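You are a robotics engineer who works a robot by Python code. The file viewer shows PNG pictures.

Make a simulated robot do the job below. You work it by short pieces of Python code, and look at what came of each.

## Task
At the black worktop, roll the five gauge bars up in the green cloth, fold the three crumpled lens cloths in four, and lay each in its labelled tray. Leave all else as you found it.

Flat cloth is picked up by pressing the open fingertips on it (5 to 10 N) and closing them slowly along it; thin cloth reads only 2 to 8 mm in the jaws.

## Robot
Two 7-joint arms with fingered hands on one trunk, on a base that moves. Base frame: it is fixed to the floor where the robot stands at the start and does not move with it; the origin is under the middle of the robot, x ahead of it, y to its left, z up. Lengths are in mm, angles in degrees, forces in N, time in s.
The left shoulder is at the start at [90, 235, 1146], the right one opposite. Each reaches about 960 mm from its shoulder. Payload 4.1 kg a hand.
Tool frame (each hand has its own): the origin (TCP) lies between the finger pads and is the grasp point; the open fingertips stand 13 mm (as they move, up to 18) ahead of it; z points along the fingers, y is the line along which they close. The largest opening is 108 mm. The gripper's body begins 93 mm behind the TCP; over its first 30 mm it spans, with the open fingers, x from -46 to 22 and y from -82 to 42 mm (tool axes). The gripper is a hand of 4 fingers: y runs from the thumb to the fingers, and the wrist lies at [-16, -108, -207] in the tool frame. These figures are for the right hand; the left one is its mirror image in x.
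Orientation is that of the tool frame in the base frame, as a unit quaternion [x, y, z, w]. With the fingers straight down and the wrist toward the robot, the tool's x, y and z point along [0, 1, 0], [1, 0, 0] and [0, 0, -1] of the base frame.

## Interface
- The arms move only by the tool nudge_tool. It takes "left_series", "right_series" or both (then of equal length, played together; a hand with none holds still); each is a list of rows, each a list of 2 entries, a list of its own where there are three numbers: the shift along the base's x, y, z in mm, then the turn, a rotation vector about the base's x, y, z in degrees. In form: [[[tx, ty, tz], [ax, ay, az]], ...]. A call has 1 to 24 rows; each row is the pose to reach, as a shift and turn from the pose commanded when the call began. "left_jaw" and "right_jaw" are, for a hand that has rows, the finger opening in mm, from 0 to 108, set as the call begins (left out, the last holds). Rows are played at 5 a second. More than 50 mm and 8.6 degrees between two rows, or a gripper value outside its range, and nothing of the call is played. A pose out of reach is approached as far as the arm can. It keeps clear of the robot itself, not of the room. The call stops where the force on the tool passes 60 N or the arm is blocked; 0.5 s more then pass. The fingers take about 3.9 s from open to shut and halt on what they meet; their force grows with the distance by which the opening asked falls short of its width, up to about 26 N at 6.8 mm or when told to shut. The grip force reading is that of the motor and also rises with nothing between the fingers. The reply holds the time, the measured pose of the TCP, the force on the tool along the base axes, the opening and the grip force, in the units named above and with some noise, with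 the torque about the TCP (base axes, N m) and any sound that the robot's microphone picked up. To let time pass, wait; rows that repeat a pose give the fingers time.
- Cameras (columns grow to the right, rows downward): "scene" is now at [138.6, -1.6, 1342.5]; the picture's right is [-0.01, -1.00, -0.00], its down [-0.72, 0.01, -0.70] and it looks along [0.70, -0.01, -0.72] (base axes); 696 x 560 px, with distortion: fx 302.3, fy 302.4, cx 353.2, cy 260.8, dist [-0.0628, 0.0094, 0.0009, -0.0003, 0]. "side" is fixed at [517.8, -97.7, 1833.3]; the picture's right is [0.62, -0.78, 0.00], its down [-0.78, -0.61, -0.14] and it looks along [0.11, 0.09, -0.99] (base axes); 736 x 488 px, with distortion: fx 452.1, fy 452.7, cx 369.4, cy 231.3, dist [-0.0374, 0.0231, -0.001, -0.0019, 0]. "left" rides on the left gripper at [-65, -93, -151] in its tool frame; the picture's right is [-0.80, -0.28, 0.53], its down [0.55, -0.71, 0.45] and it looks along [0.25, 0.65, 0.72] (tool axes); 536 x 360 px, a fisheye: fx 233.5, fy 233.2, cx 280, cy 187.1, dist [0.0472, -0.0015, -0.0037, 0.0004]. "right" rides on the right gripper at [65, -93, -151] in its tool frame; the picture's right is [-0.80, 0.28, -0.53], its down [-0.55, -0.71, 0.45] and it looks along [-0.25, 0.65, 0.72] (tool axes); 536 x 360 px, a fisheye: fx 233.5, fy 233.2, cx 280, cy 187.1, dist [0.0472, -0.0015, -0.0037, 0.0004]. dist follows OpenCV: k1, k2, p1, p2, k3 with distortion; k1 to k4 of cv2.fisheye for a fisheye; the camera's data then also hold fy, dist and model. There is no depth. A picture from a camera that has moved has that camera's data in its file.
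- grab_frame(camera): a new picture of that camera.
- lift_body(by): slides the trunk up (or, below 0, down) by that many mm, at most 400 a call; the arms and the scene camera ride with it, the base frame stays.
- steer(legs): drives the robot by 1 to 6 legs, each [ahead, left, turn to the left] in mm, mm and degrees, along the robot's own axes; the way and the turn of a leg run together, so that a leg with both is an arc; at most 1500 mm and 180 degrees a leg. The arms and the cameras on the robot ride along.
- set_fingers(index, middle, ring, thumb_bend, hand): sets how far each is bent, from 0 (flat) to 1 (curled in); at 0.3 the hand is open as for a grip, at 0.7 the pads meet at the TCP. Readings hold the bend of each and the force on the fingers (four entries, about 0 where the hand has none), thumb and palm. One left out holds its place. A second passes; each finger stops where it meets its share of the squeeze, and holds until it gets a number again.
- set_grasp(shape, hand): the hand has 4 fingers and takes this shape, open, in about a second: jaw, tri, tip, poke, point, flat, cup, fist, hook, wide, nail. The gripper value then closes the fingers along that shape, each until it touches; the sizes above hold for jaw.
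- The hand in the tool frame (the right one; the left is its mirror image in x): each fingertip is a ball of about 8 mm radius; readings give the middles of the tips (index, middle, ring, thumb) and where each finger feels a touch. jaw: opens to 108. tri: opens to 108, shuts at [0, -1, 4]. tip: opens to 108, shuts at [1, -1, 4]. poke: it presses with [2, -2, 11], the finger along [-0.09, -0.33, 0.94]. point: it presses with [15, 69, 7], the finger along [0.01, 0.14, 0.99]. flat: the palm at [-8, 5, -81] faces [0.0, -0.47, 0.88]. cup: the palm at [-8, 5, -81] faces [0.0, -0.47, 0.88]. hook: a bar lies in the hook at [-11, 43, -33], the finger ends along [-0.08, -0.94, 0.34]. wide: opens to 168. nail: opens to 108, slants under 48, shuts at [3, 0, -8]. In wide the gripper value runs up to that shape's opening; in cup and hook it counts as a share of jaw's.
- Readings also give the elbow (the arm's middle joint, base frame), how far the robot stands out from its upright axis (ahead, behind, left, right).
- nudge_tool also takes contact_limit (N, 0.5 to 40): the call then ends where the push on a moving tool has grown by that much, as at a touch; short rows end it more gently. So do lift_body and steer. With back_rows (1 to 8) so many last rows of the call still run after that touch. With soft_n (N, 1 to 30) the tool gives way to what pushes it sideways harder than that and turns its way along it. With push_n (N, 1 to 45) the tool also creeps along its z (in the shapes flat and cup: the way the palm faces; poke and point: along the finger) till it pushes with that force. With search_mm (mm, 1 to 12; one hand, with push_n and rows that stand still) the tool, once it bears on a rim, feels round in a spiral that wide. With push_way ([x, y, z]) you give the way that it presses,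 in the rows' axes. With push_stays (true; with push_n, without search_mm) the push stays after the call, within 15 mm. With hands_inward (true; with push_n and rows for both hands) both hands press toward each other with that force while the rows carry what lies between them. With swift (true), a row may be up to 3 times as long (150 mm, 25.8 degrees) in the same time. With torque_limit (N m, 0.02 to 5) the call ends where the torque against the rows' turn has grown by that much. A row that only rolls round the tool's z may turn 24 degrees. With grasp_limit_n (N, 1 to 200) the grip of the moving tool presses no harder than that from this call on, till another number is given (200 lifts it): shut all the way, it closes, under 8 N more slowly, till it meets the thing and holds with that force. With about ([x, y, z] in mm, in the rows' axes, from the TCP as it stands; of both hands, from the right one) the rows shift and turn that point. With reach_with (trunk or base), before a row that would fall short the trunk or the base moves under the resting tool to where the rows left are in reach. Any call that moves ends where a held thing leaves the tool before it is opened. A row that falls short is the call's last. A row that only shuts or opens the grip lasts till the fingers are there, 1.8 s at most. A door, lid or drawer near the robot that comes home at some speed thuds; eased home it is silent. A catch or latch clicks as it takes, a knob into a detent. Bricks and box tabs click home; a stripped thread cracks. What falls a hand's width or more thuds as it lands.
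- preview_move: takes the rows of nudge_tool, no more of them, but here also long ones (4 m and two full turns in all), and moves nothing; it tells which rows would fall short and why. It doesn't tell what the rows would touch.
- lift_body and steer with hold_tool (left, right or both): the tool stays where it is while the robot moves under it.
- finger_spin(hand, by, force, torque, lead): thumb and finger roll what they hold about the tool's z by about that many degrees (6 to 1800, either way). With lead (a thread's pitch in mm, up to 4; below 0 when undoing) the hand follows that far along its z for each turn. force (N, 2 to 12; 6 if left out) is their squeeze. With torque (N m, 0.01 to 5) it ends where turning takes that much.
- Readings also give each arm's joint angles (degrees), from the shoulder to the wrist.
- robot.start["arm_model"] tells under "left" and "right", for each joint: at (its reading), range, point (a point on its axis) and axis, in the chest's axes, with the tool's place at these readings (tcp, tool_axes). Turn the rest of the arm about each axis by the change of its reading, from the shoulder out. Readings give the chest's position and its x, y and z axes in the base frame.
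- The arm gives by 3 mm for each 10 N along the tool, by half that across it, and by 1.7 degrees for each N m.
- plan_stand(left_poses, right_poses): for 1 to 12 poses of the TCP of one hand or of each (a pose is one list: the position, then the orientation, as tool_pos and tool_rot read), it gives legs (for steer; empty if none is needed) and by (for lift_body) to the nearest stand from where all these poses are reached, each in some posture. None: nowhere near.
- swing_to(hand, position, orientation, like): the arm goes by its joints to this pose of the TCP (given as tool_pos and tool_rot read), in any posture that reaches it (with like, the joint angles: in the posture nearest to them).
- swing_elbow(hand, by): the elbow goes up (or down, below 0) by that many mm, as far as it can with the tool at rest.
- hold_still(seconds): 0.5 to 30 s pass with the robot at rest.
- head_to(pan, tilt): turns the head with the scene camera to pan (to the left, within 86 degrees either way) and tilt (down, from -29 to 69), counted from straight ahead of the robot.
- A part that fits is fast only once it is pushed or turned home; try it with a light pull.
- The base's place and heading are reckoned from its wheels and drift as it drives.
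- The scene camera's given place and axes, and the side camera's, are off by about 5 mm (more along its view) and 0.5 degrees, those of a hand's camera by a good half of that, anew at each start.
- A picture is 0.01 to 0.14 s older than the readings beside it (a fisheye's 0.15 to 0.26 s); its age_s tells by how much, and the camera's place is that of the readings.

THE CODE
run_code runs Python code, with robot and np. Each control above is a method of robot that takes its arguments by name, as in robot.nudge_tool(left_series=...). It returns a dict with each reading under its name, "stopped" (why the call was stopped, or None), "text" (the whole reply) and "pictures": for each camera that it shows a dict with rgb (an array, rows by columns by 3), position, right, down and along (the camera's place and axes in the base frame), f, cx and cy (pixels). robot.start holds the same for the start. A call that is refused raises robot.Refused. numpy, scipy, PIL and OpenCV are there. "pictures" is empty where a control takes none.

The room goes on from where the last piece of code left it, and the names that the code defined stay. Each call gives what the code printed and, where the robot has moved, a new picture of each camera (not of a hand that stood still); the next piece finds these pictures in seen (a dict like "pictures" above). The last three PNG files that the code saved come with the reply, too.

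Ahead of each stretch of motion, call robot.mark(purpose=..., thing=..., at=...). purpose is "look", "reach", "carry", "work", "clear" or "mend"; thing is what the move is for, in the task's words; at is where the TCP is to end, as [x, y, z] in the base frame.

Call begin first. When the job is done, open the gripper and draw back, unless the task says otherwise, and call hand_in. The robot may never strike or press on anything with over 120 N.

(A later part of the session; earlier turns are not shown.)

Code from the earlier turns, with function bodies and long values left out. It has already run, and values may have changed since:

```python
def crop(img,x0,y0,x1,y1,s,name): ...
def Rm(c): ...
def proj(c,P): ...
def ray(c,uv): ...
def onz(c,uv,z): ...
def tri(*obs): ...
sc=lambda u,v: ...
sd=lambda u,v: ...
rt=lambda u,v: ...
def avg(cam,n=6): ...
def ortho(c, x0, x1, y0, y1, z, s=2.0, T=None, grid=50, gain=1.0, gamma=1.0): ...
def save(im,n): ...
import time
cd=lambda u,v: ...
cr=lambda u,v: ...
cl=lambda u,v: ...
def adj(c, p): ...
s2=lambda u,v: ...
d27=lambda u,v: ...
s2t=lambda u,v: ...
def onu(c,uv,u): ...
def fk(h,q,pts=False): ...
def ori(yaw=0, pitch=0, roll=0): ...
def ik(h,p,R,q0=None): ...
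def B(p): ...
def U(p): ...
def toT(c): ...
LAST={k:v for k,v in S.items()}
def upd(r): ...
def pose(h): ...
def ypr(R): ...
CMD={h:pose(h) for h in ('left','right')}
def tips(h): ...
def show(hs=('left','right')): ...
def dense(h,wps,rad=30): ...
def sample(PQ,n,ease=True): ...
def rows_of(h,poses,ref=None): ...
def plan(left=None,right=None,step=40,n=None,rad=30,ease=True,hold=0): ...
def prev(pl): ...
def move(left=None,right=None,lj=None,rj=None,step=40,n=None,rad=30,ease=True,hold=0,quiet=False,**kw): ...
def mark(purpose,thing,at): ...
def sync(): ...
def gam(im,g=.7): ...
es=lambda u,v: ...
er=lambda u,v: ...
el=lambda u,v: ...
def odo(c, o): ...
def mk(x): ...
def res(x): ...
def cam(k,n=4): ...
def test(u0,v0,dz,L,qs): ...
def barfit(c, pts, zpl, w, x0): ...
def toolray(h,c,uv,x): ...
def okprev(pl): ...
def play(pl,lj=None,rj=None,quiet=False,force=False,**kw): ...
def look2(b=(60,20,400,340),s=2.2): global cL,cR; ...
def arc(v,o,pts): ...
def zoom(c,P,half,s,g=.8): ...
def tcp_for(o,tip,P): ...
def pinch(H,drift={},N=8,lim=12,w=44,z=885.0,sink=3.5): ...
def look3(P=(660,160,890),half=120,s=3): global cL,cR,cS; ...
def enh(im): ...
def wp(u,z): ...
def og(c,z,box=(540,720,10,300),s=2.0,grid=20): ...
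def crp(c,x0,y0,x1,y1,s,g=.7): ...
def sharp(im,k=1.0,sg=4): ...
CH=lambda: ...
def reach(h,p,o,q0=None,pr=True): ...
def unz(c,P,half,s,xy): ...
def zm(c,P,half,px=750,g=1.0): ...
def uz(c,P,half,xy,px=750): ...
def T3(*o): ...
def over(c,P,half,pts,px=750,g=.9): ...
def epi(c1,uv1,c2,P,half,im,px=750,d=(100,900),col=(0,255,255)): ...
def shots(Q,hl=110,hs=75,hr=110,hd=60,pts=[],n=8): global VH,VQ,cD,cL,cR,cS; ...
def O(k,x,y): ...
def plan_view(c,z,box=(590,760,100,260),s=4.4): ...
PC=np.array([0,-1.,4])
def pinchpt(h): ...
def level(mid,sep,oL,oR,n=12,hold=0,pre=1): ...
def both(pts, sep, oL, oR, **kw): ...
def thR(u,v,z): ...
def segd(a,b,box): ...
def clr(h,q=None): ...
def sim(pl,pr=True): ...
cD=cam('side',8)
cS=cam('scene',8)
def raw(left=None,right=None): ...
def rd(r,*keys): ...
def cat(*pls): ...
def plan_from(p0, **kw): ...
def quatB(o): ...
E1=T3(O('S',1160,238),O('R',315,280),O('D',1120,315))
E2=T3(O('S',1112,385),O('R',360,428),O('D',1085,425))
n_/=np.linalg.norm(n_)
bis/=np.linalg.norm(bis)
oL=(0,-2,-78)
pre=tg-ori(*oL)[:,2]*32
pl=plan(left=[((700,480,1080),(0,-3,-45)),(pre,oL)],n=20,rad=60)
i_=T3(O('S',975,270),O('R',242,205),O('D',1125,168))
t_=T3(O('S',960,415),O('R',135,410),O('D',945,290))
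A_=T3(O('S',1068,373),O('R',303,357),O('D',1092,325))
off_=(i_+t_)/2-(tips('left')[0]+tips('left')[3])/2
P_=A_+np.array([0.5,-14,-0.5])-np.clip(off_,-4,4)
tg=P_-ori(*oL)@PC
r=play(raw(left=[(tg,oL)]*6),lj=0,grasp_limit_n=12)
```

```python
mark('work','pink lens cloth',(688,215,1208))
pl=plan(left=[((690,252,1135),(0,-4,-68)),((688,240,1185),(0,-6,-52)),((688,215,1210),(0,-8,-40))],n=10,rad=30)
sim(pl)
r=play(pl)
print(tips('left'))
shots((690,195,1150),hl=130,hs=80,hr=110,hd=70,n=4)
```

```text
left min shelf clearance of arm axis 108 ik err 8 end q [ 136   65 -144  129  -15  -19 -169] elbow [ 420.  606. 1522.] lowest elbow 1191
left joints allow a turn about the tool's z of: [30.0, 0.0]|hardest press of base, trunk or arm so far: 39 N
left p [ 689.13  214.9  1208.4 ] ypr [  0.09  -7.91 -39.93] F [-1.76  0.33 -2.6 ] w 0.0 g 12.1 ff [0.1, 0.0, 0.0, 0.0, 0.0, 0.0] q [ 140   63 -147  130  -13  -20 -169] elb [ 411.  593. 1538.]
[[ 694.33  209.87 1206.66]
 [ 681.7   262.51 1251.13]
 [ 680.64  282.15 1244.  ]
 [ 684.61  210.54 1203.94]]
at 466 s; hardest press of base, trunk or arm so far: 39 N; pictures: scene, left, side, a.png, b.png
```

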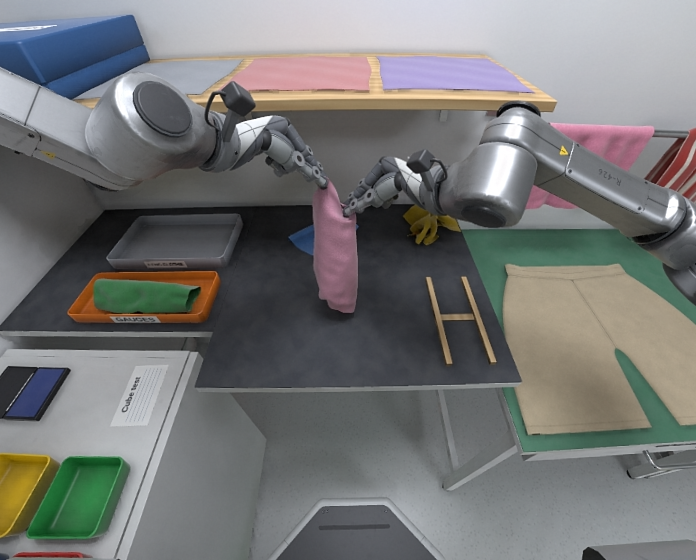

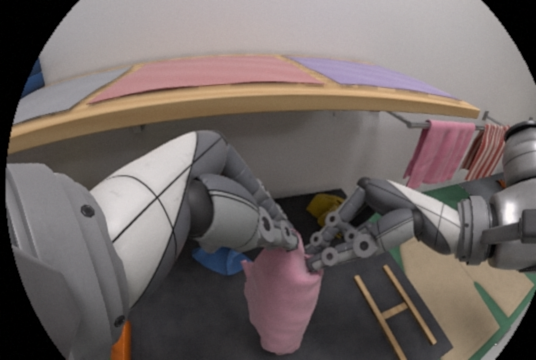

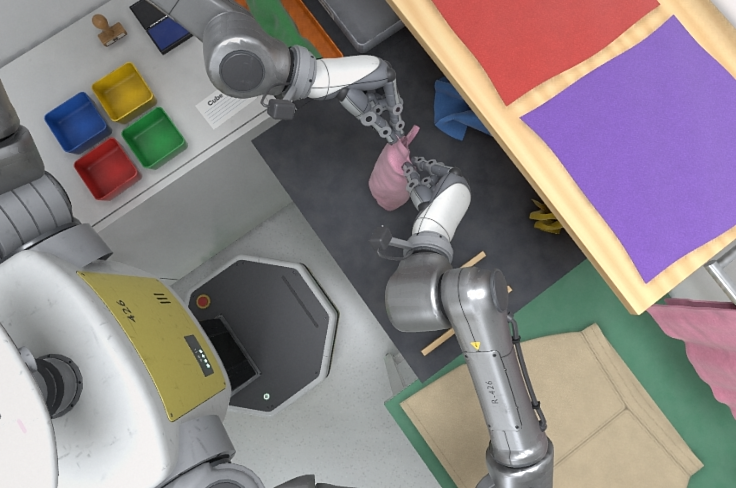

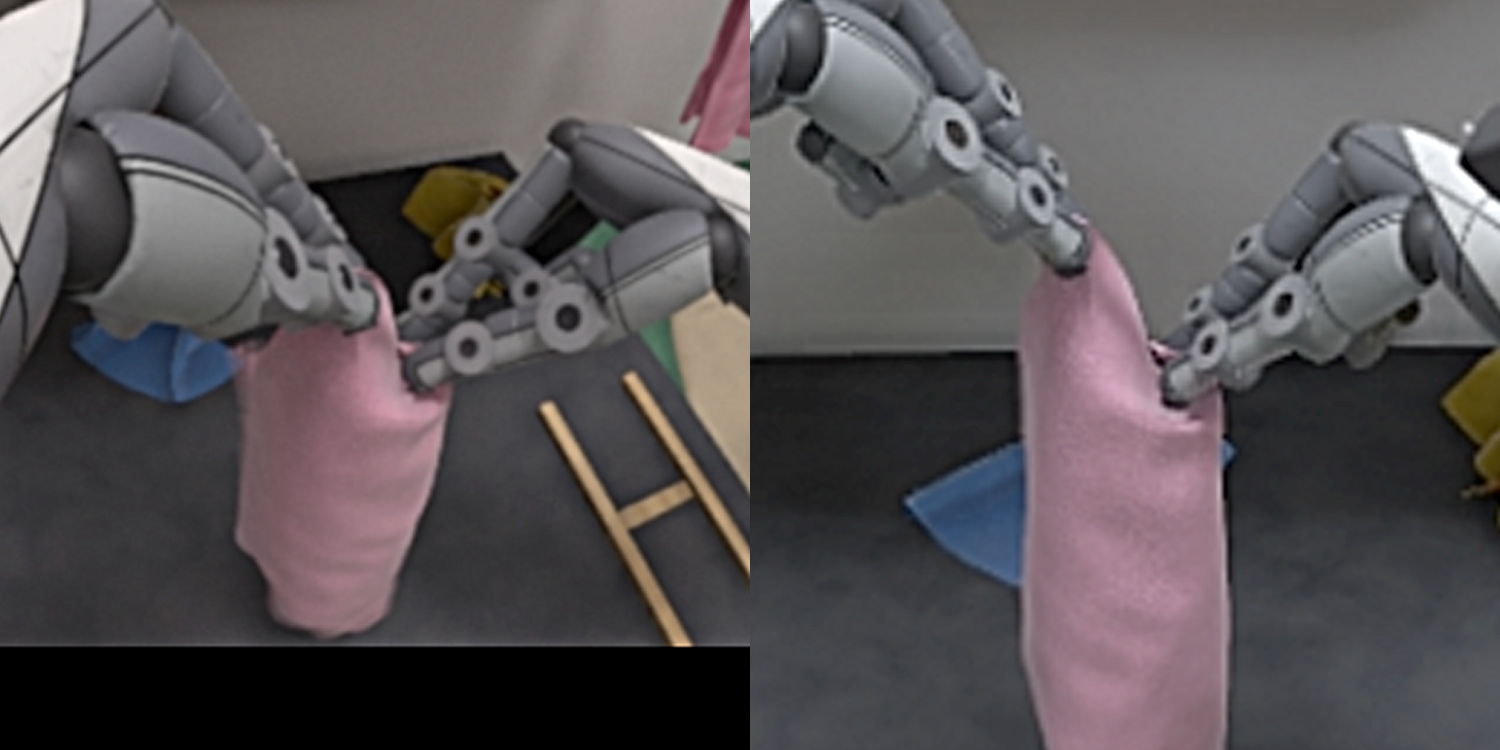

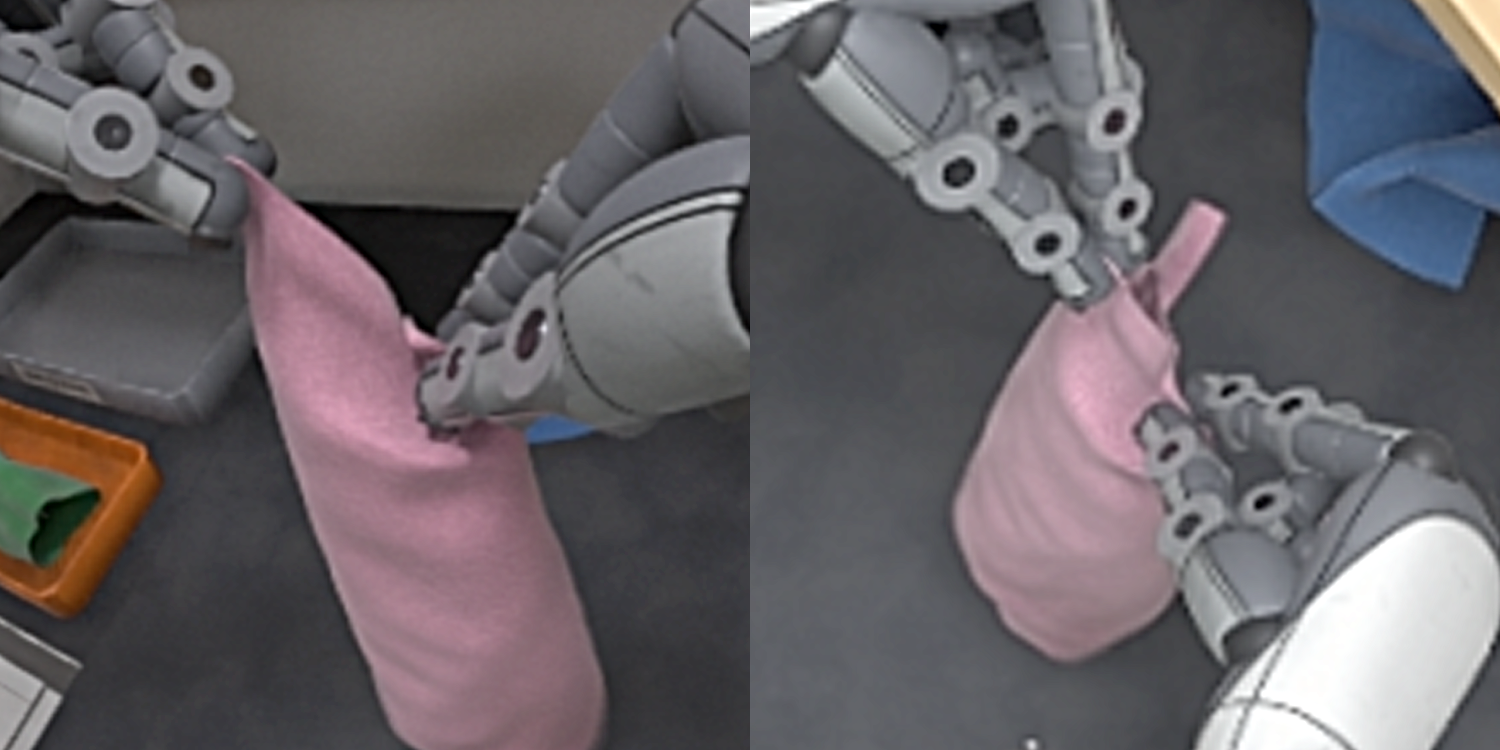

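```python
p0=raw(right=[((699.6,170-3*i,1150+1*i),(0,-8,48)) for i in range(1,4)])
p1=plan_from(p0,right=[((697,120,1150),(0,-8,55)),((680,70,1000),(0,-4,78))],n=14,rad=40)
pl=cat(p0,p1); sim(pl)
mark('clear','pink lens cloth',(680,70,1000))
r=play(pl,rj=34)
q0_=np.array(LAST['left_joint angles'],float)
for tgt_ in [((680,215,1208),(0,-8,-40)),((680,215,1208),(0,-8,-25))]:
    res_=reach('left',*tgt_,q0=np.array([62,56,-42,122,-127,56,-85.]))
    print(res_)
time.sleep(2)
shots((690,195,1030),hl=130,hs=100,hr=170,hd=70,n=6)
```

```text
right min shelf clearance of arm axis 141 ik err 0 end q [  41   68  -64  108 -123  -11  -89] elbow [ 398. -392. 1144.] lowest elbow 1134
right joints allow a turn about the tool's z of: [340.0, -140.0]|hardest press of base, trunk or arm so far: 39 N
right p [680.46  70.59 999.8 ] ypr [-0.09 -3.91 78.03] F [0.67 1.65 0.2 ] w 34.9 g 0.0 ff [0.0, 0.0, 0.0, 0.1, 0.0, 0.1] q [  41   69  -65  109 -118  -12  -94] elb [ 398. -393. 1145.]
l (680, 215, 1208) (0, -8, -40) err   0 [  69   63  -40  123 -114   63  -92] elb [ 490  676 1254] wr [ 552  360 1340]
(array([  68.89,   63.18,  -39.66,  122.68, -113.89,   63.45,  -91.57]), np.float64(0.0008544248924583199))
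l (680, 215, 1208) (0, -8, -25) err   0 [  79   59  -45  121 -114   79  -94] elb [ 521  639 1294] wr [ 548  317 1372]
(array([  79.37,   58.91,  -45.03,  120.67, -113.85,   78.58,  -94.41]), np.float64(0.001290994343251606))
at 471 s; hardest press of base, trunk or arm so far: 39 N; pictures: scene, right, side, a.png, b.png
```

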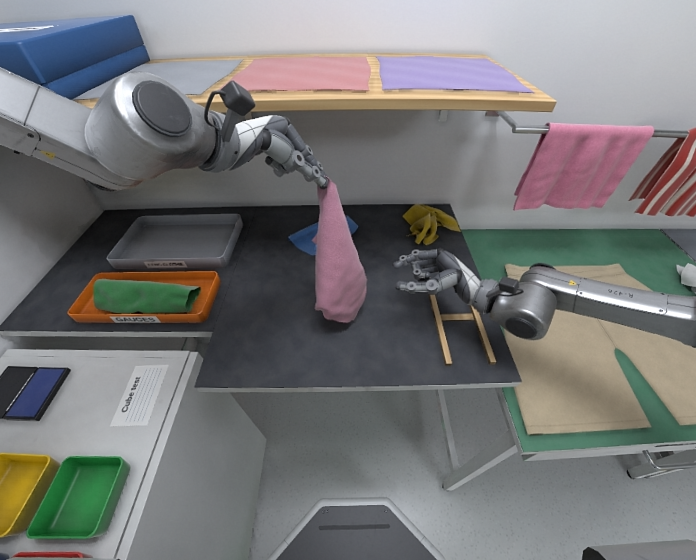

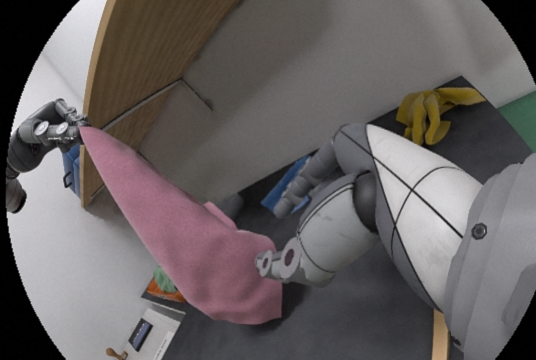

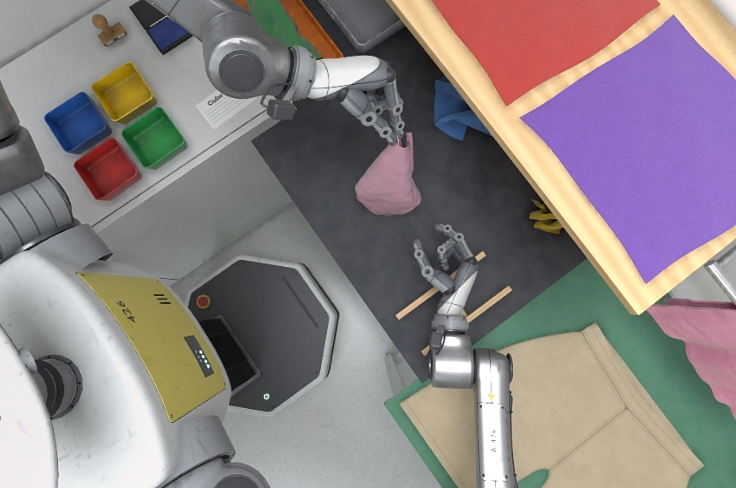

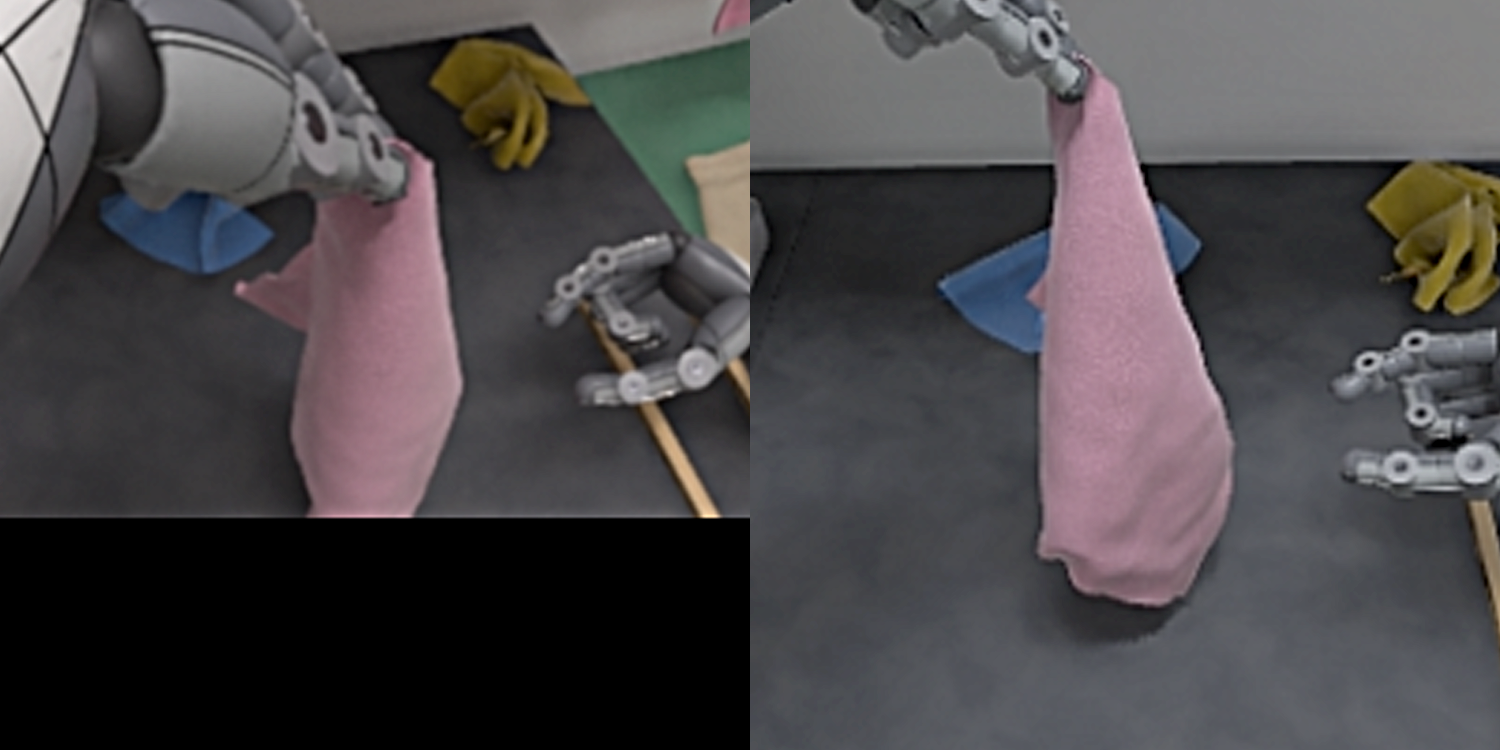

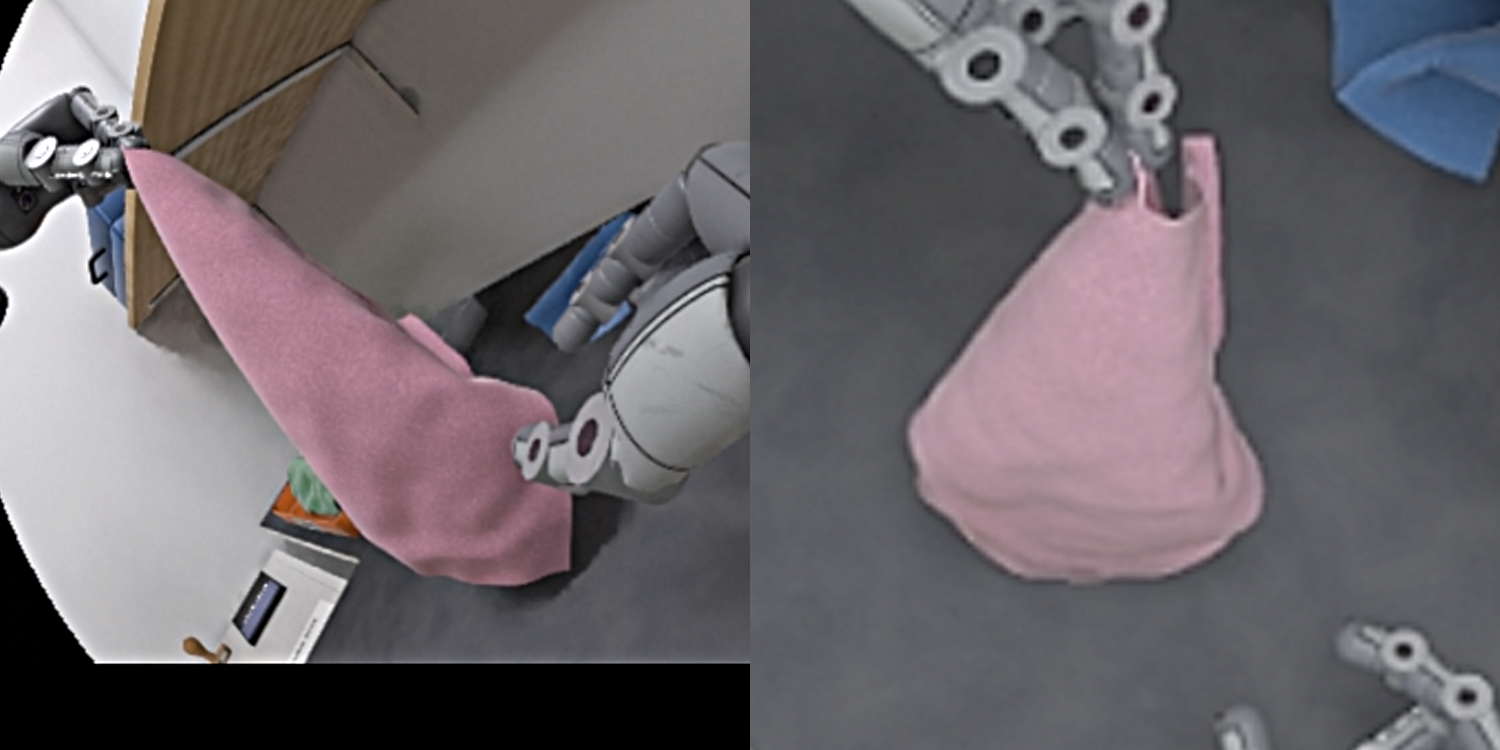

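```python
D_=T3(O('L',237,290),O('S',1028,297),O('R',405,318),O('D',1200,137))
for wp_ in [[((685,215,1208),(-40,-8,-30)),((670,225,1205),(-95,-15,-5))],[((680,215,1208),(-45,-15,-20)),((670,225,1205),(-100,-25,5))]]:
    pl=plan(left=wp_,n=20); sim(pl); print(okprev(pl))
reach('left',(670,225,1205),(-100,-25,5),q0=np.array([69,63,-40,123,-114,63,-92.]))
```

```text
[ 761.6  250.9 1022.2] [1.8 0.9 1.  2. ]
left min shelf clearance of arm axis 90 ik err 127 end q [  67   48  -29  111  -90   77 -169] elbow [ 541.  609. 1204.] lowest elbow 1126
PREVIEW: left hand would fall short: row 12, 13, 14, 15, 16, 17, 18, 19, 20 (row 12: joint 7 at its end (1 is at the shoulder); short by 1.0 mm and 4.0 degrees; another posture of the arm reaches the last pose; with reach_with the robot looks for a place from which the rows are in reach)
left fingertips at the last pose, as now bent (base frame): [[706.0, 28.0, 1201.0], [731.0, 45.0, 1264.0], [750.0, 41.0, 1269.0], [710.0, 37.0, 1198.0]]
False
left min shelf clearance of arm axis 77 ik err 87 end q [ 129   60 -124  101 -159  -47 -100] elbow [ 458.  576. 1509.] lowest elbow 1158
PREVIEW: left hand would fall short: row 12, 13, 14, 15, 16, 17, 18, 19, 20 (row 12: joint 7 at its end (1 is at the shoulder); short by 2.0 mm and 6.0 degrees; another posture of the arm reaches the last pose; with reach_with the robot looks for a place from which the rows are in reach)
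left fingertips at the last pose, as now bent (base frame): [[706.0, 28.0, 1202.0], [726.0, 58.0, 1262.0], [745.0, 54.0, 1269.0], [711.0, 35.0, 1197.0]]
False
l (670, 225, 1205) (-100, -25, 5) err   0 [ 128   61 -123  101 -161  -47  -99] elb [ 459  581 1505] wr [ 700  408 1347]
at 471 s; hardest press of base, trunk or arm so far: 39 N; pictures: scene, side
```

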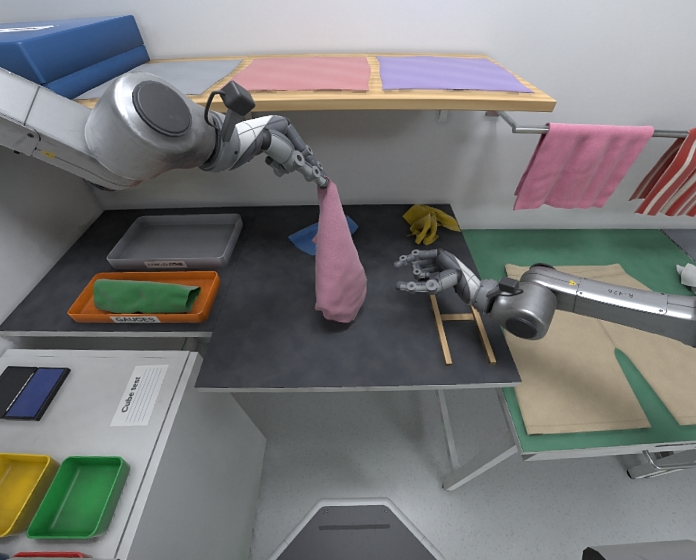

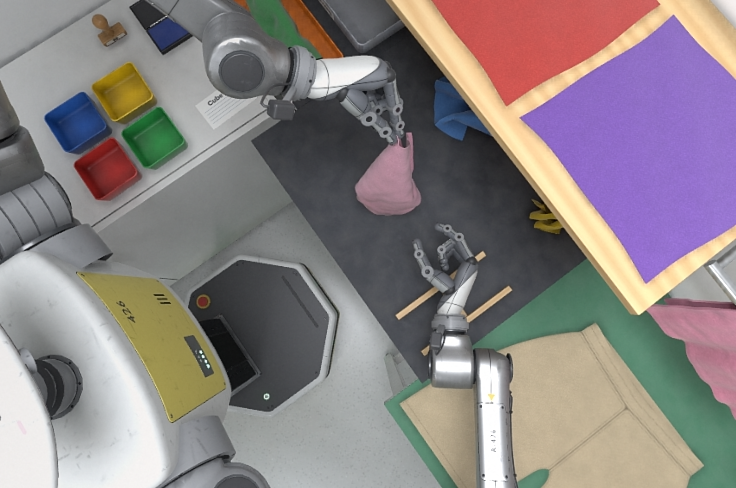

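```python
np.set_printoptions(precision=1,suppress=True)
def jpath(h,q1,n=9,q0=None):
    q0=np.array(LAST[h+'_joint angles'],float) if q0 is None else q0
    for f_ in np.linspace(0,1,n):
        q_=q0+(q1-q0)*f_
        o_=fk(h,q_,True)
        print(np.round(o_[0]+CH()),'elb',np.round(np.array(o_[2][3])+CH()),'wr',np.round(np.array(o_[2][5])+CH()),'z',np.round(o_[1][:,2],1),'clr',round(clr(h,q_)[0]))
qa,_=reach('left',(650,235,1205),(-90,-20,5),q0=np.array([128,61,-123,101,-159,-47,-100.]))
jpath('left',qa)
qb,_=reach('left',(650,235,1205),(-80,-15,0),q0=np.array([67,48,-29,111,-90,77,-160.]))
jpath('left',qb)
```

```text
l (650, 235, 1205) (-90, -20, 5) err   0 [ 139   62 -132  111 -158  -35  -95] elb [ 420  576 1543] wr [ 648  408 1363]
[ 684.  211. 1213.] elb [ 412.  591. 1539.] wr [ 556.  357. 1344.] z [ 0.1 -0.6 -0.8] clr 111
[ 676.  190. 1234.] elb [ 413.  589. 1539.] wr [ 550.  355. 1343.] z [ 0.1 -0.7 -0.7] clr 106
[ 663.  174. 1249.] elb [ 414.  587. 1540.] wr [ 548.  357. 1340.] z [ 0.1 -0.7 -0.7] clr 114
[ 646.  164. 1255.] elb [ 415.  585. 1540.] wr [ 551.  362. 1335.] z [ 0.1 -0.7 -0.7] clr 128
[ 631.  162. 1252.] elb [ 416.  583. 1541.] wr [ 561.  371. 1331.] z [ 0.1 -0.7 -0.7] clr 144
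[ 620.  168. 1243.] elb [ 417.  581. 1542.] wr [ 577.  381. 1330.] z [ 0.1 -0.7 -0.8] clr 156
[ 619.  183. 1229.] elb [ 418.  580. 1542.] wr [ 598.  392. 1335.] z [ 0.  -0.6 -0.8] clr 158
[ 628.  206. 1215.] elb [ 419.  578. 1543.] wr [ 622.  401. 1345.] z [ 0.  -0.5 -0.9] clr 144
[ 650.  235. 1205.] elb [ 420.  576. 1543.] wr [ 648.  408. 1363.] z [ 0.1 -0.3 -0.9] clr 120
l (650, 235, 1205) (-80, -15, 0) err  71 [  72   62  -42  118  -90   60 -169] elb [ 502  663 1266] wr [ 561  356 1378]
[ 684.  211. 1213.] elb [ 412.  591. 1539.] wr [ 556.  357. 1344.] z [ 0.1 -0.6 -0.8] clr 111
[ 626.  153. 1204.] elb [ 441.  594. 1512.] wr [ 552.  328. 1340.] z [-0.1 -0.6 -0.8] clr 164
[ 573.  121. 1200.] elb [ 466.  599. 1482.] wr [ 547.  307. 1339.] z [-0.3 -0.6 -0.8] clr 206
[ 534.  110. 1198.] elb [ 486.  606. 1449.] wr [ 542.  295. 1342.] z [-0.3 -0.5 -0.8] clr 222
[ 515.  114. 1197.] elb [ 500.  615. 1414.] wr [ 540.  291. 1348.] z [-0.3 -0.4 -0.9] clr 229
[ 518.  125. 1195.] elb [ 509.  625. 1378.] wr [ 541.  295. 1355.] z [-0.3 -0.3 -0.9] clr 220
[ 541.  144. 1195.] elb [ 513.  637. 1341.] wr [ 545.  307. 1364.] z [-0.1 -0.3 -0.9] clr 212
[ 580.  172. 1198.] elb [ 510.  650. 1303.] wr [ 552.  328. 1371.] z [ 0.  -0.3 -1. ] clr 200
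[ 628.  214. 1204.] elb [ 502.  663. 1266.] wr [ 561.  356. 1378.] z [ 0.2 -0.2 -1. ] clr 161
at 471 s; hardest press of base, trunk or arm so far: 39 N; pictures: none, as the robot has not moved
```

```python
mark('work','pink lens cloth',(650,235,1205))
r=robot.swing_to(hand='left',position=B(np.array([650,235,1205.])).tolist(),orientation=quatB((-90,-20,5)).tolist(),like=qa.tolist()); upd(r); sync()
print(r['stopped']); show(); print(r['text'].split('\n')[-3:])
time.sleep(3)
shots((680,180,1020),hl=130,hs=90,hr=150,hd=70,n=6)
```

```text
Traceback (most recent call last):
  File "code182", line 3, in <module>
    r=robot.swing_to(hand='left',position=B(np.array([650,235,1205.])).tolist(),orientation=quatB((-90,-20,5)).tolist(),like=qa.tolist()); upd(r); sync()
Refused: it found no way there; nothing moved
at 471 s; hardest press of base, trunk or arm so far: 39 N; pictures: scene, side
```

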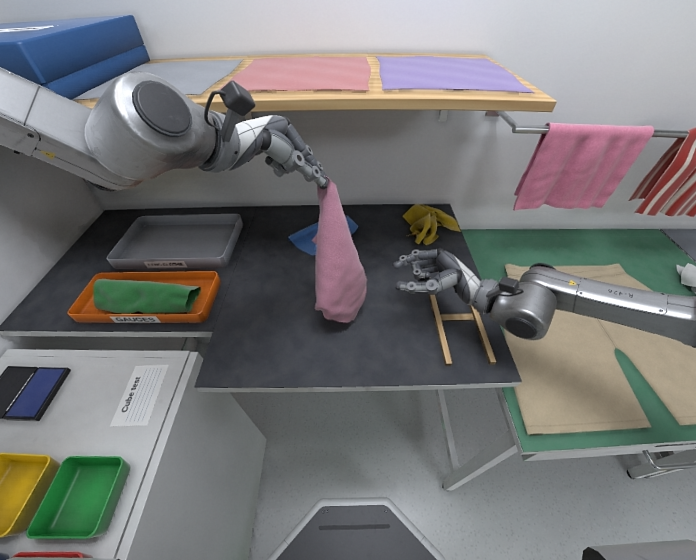

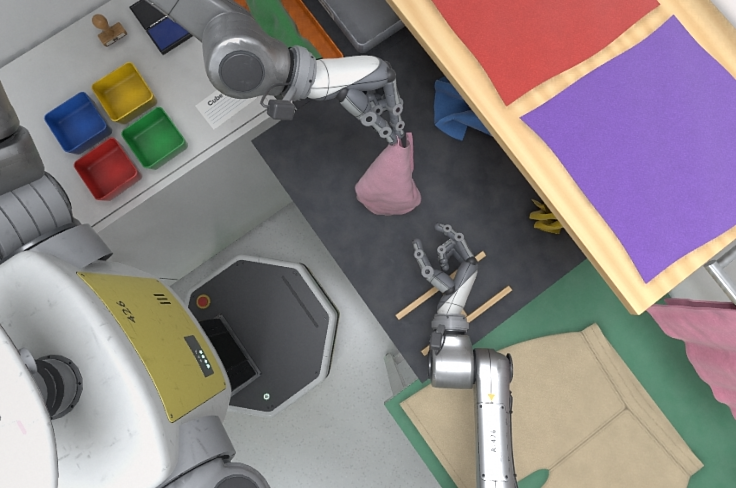

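```python
def jrows(h,q1,n=20,q0=None,blend=0.0):
    q0=np.array(LAST[h+'_joint angles'],float) if q0 is None else q0
    rows=[]
    pa,Ra=fk(h,q0); pa=pa+CH(); e0=CMD[h][0]-pa
    pb=fk(h,q1)[0]+CH()
    for i in range(1,n+1):
        f_=i/n; f_=f_*f_*(3-2*f_)*0.6+0.4*f_
        p_,R_=fk(h,q0+(q1-q0)*f_); p_=p_+CH()
        lin=pa+(pb-pa)*f_
        rows.append((p_*(1-blend)+lin*blend+e0*(1-f_),R_))
    return {h:rows}
for bl_ in (0.0,0.6,1.0):
    pl=jrows('left',qa,n=22,blend=bl_); sim(pl); print(bl_,okprev(pl))
```

```text
left min shelf clearance of arm axis 104 ik err 75 end q [ 144   55 -142  108 -144  -40 -107] elbow [ 417.  536. 1568.] lowest elbow 1134
0.0 True
left min shelf clearance of arm axis 108 ik err 75 end q [ 142   58 -137  109 -151  -38 -102] elbow [ 418.  556. 1557.] lowest elbow 1120
0.6 True
left min shelf clearance of arm axis 109 ik err 75 end q [ 140   60 -134  110 -155  -36  -98] elbow [ 419.  567. 1549.] lowest elbow 1107
1.0 True
at 471 s; hardest press of base, trunk or arm so far: 39 N; pictures: scene, side
```

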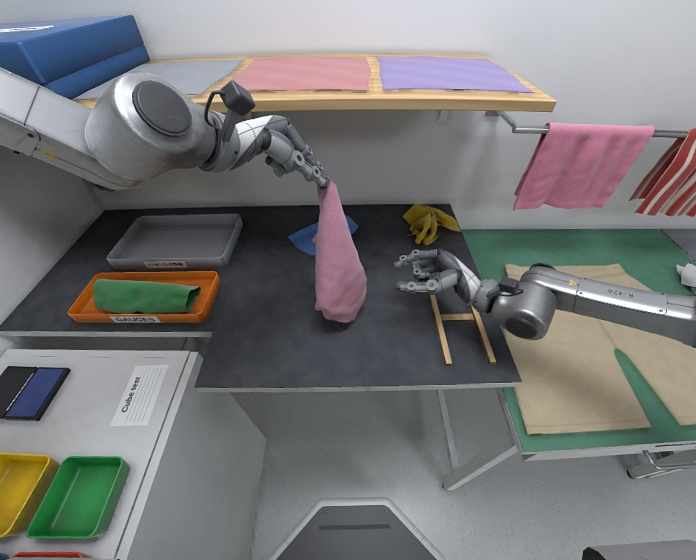

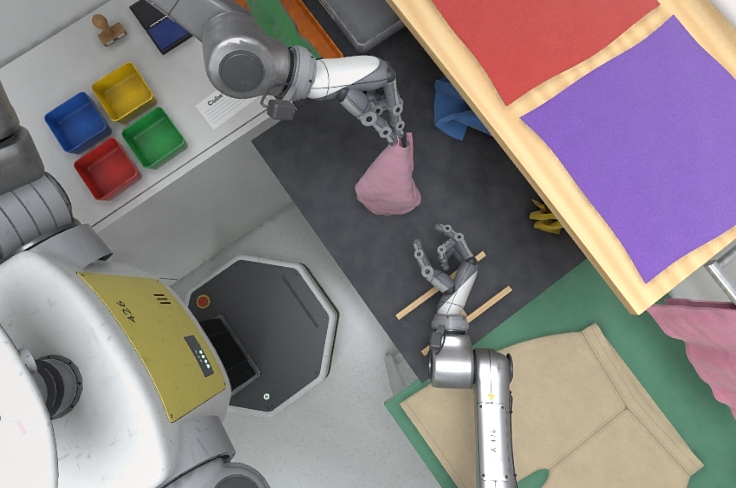

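```python
mark('work','pink lens cloth',(650,235,1205))
pl=jrows('left',qa,n=22,blend=0.6)
r=play(pl)
time.sleep(3)
shots((680,180,1020),hl=130,hs=90,hr=150,hd=70,n=6)
```

```text
left joints allow a turn about the tool's z of: [90.0, -360.0]|hardest press of base, trunk or arm so far: 39 N
left p [ 650.4  235.2 1203.5] ypr [-90.  -20.    4.7] F [-1.2  2.1 -0.6] w 0.0 g 12.1 ff [0.0, 0.1, 0.0, 0.0, 0.1, 0.0] q [ 142   59 -137  110 -151  -38 -101] elb [ 415.  558. 1557.]
at 480 s; hardest press of base, trunk or arm so far: 39 N; pictures: scene, left, side, a.png, b.png
```

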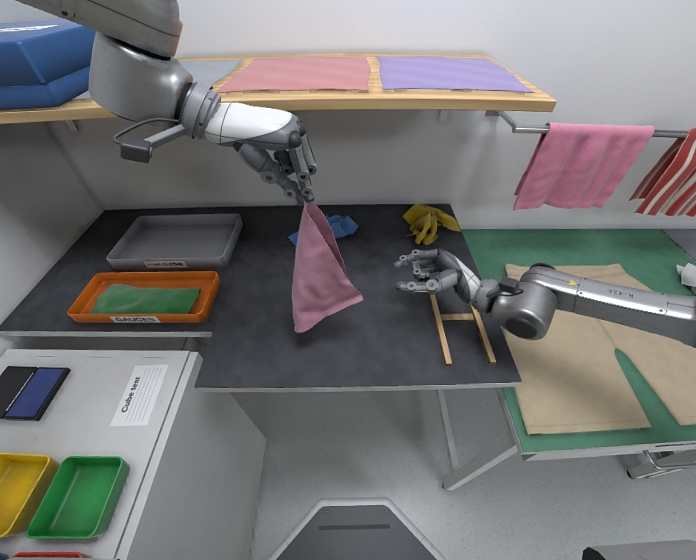

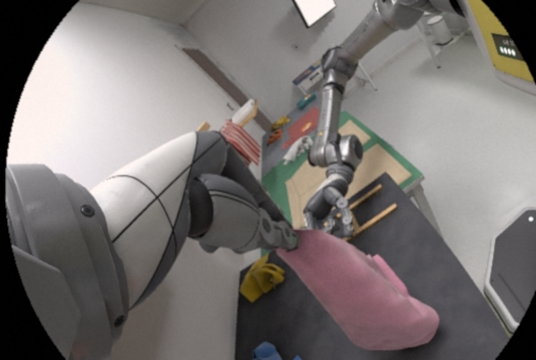

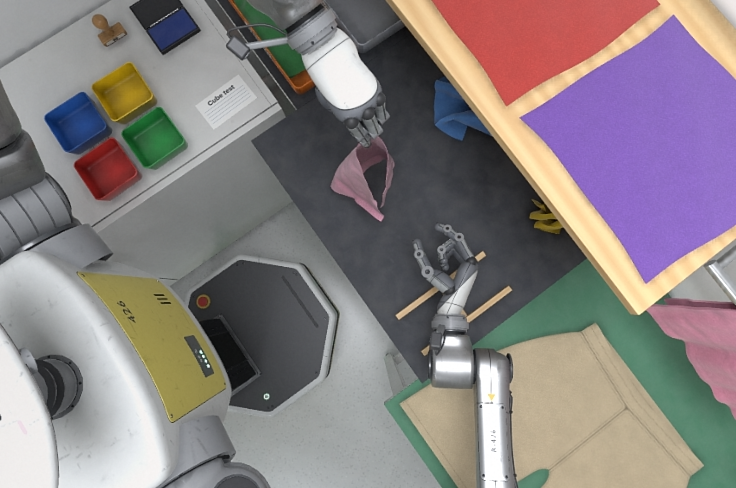

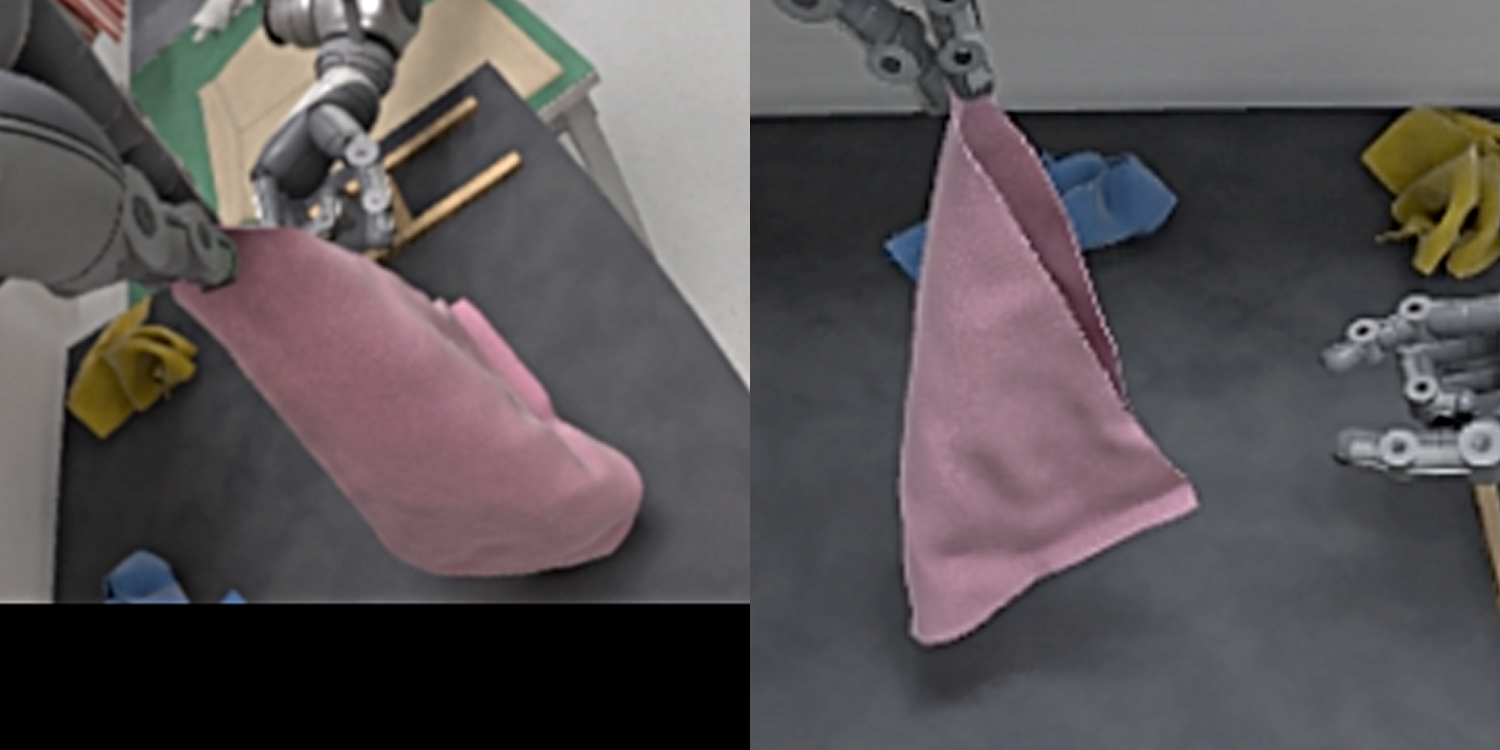

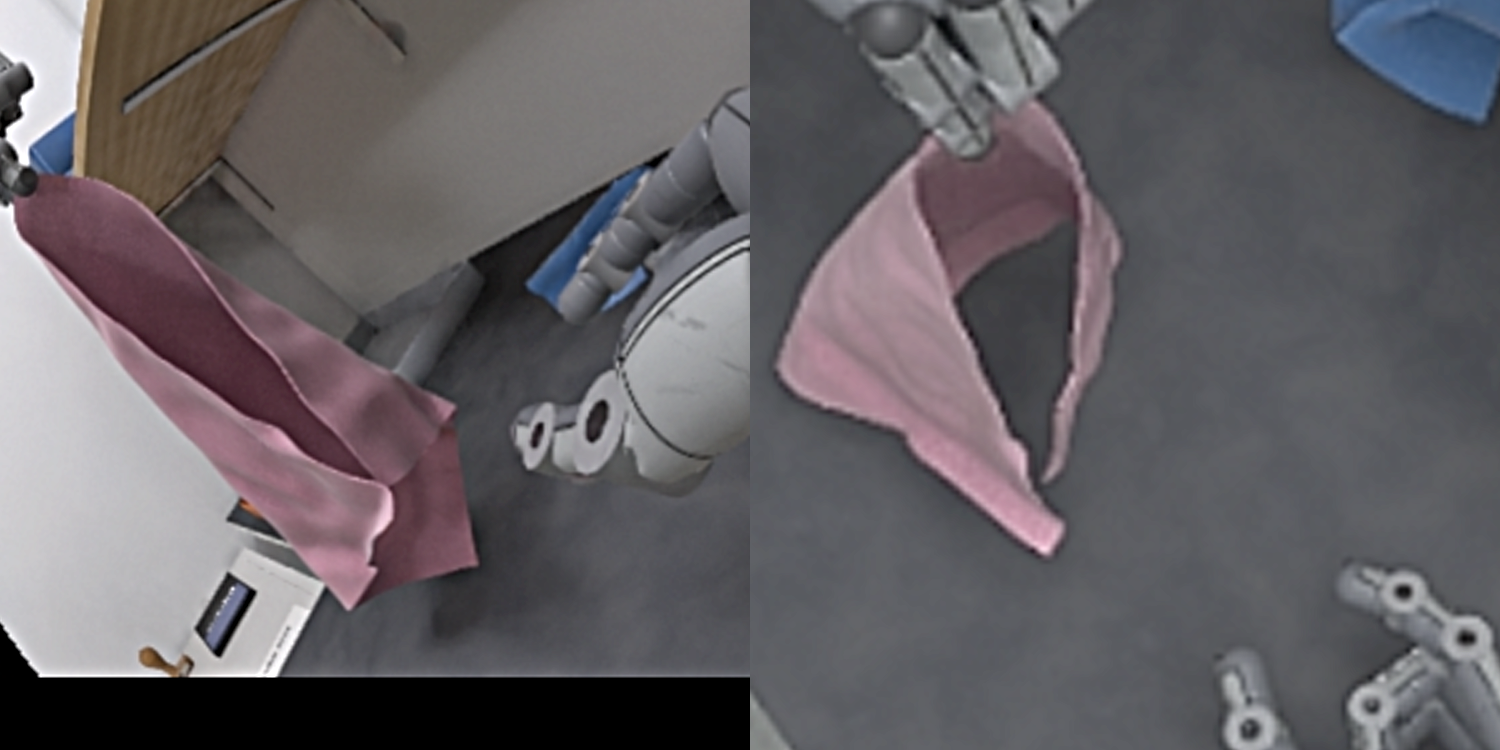

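```python
D_=T3(O('S',1197,505),O('D',1050,556),O('R',388,522))
D2=T3(O('S',1188,480),O('D',1065,522),O('R',388,490))
B_=T3(O('D',1045,484),O('R',385,488))
shots(tuple(D_),hl=45,hs=35,hr=55,hd=30,n=10)
save(np.hstack([zm(cS,np.array([715,650,890.]),75),zm(cD,np.array([715,600,890.]),70)]),'c.png')
```

```text
[623.5 147.8 994.4] [0.5 1.9 1.8]
[634.7 152.7 998.7] [0.7 1.4 1.2]
[638.3 169.1 993.4] [0.7 0.7]
at 480 s; hardest press of base, trunk or arm so far: 39 N; pictures: a.png, b.png, c.png
```

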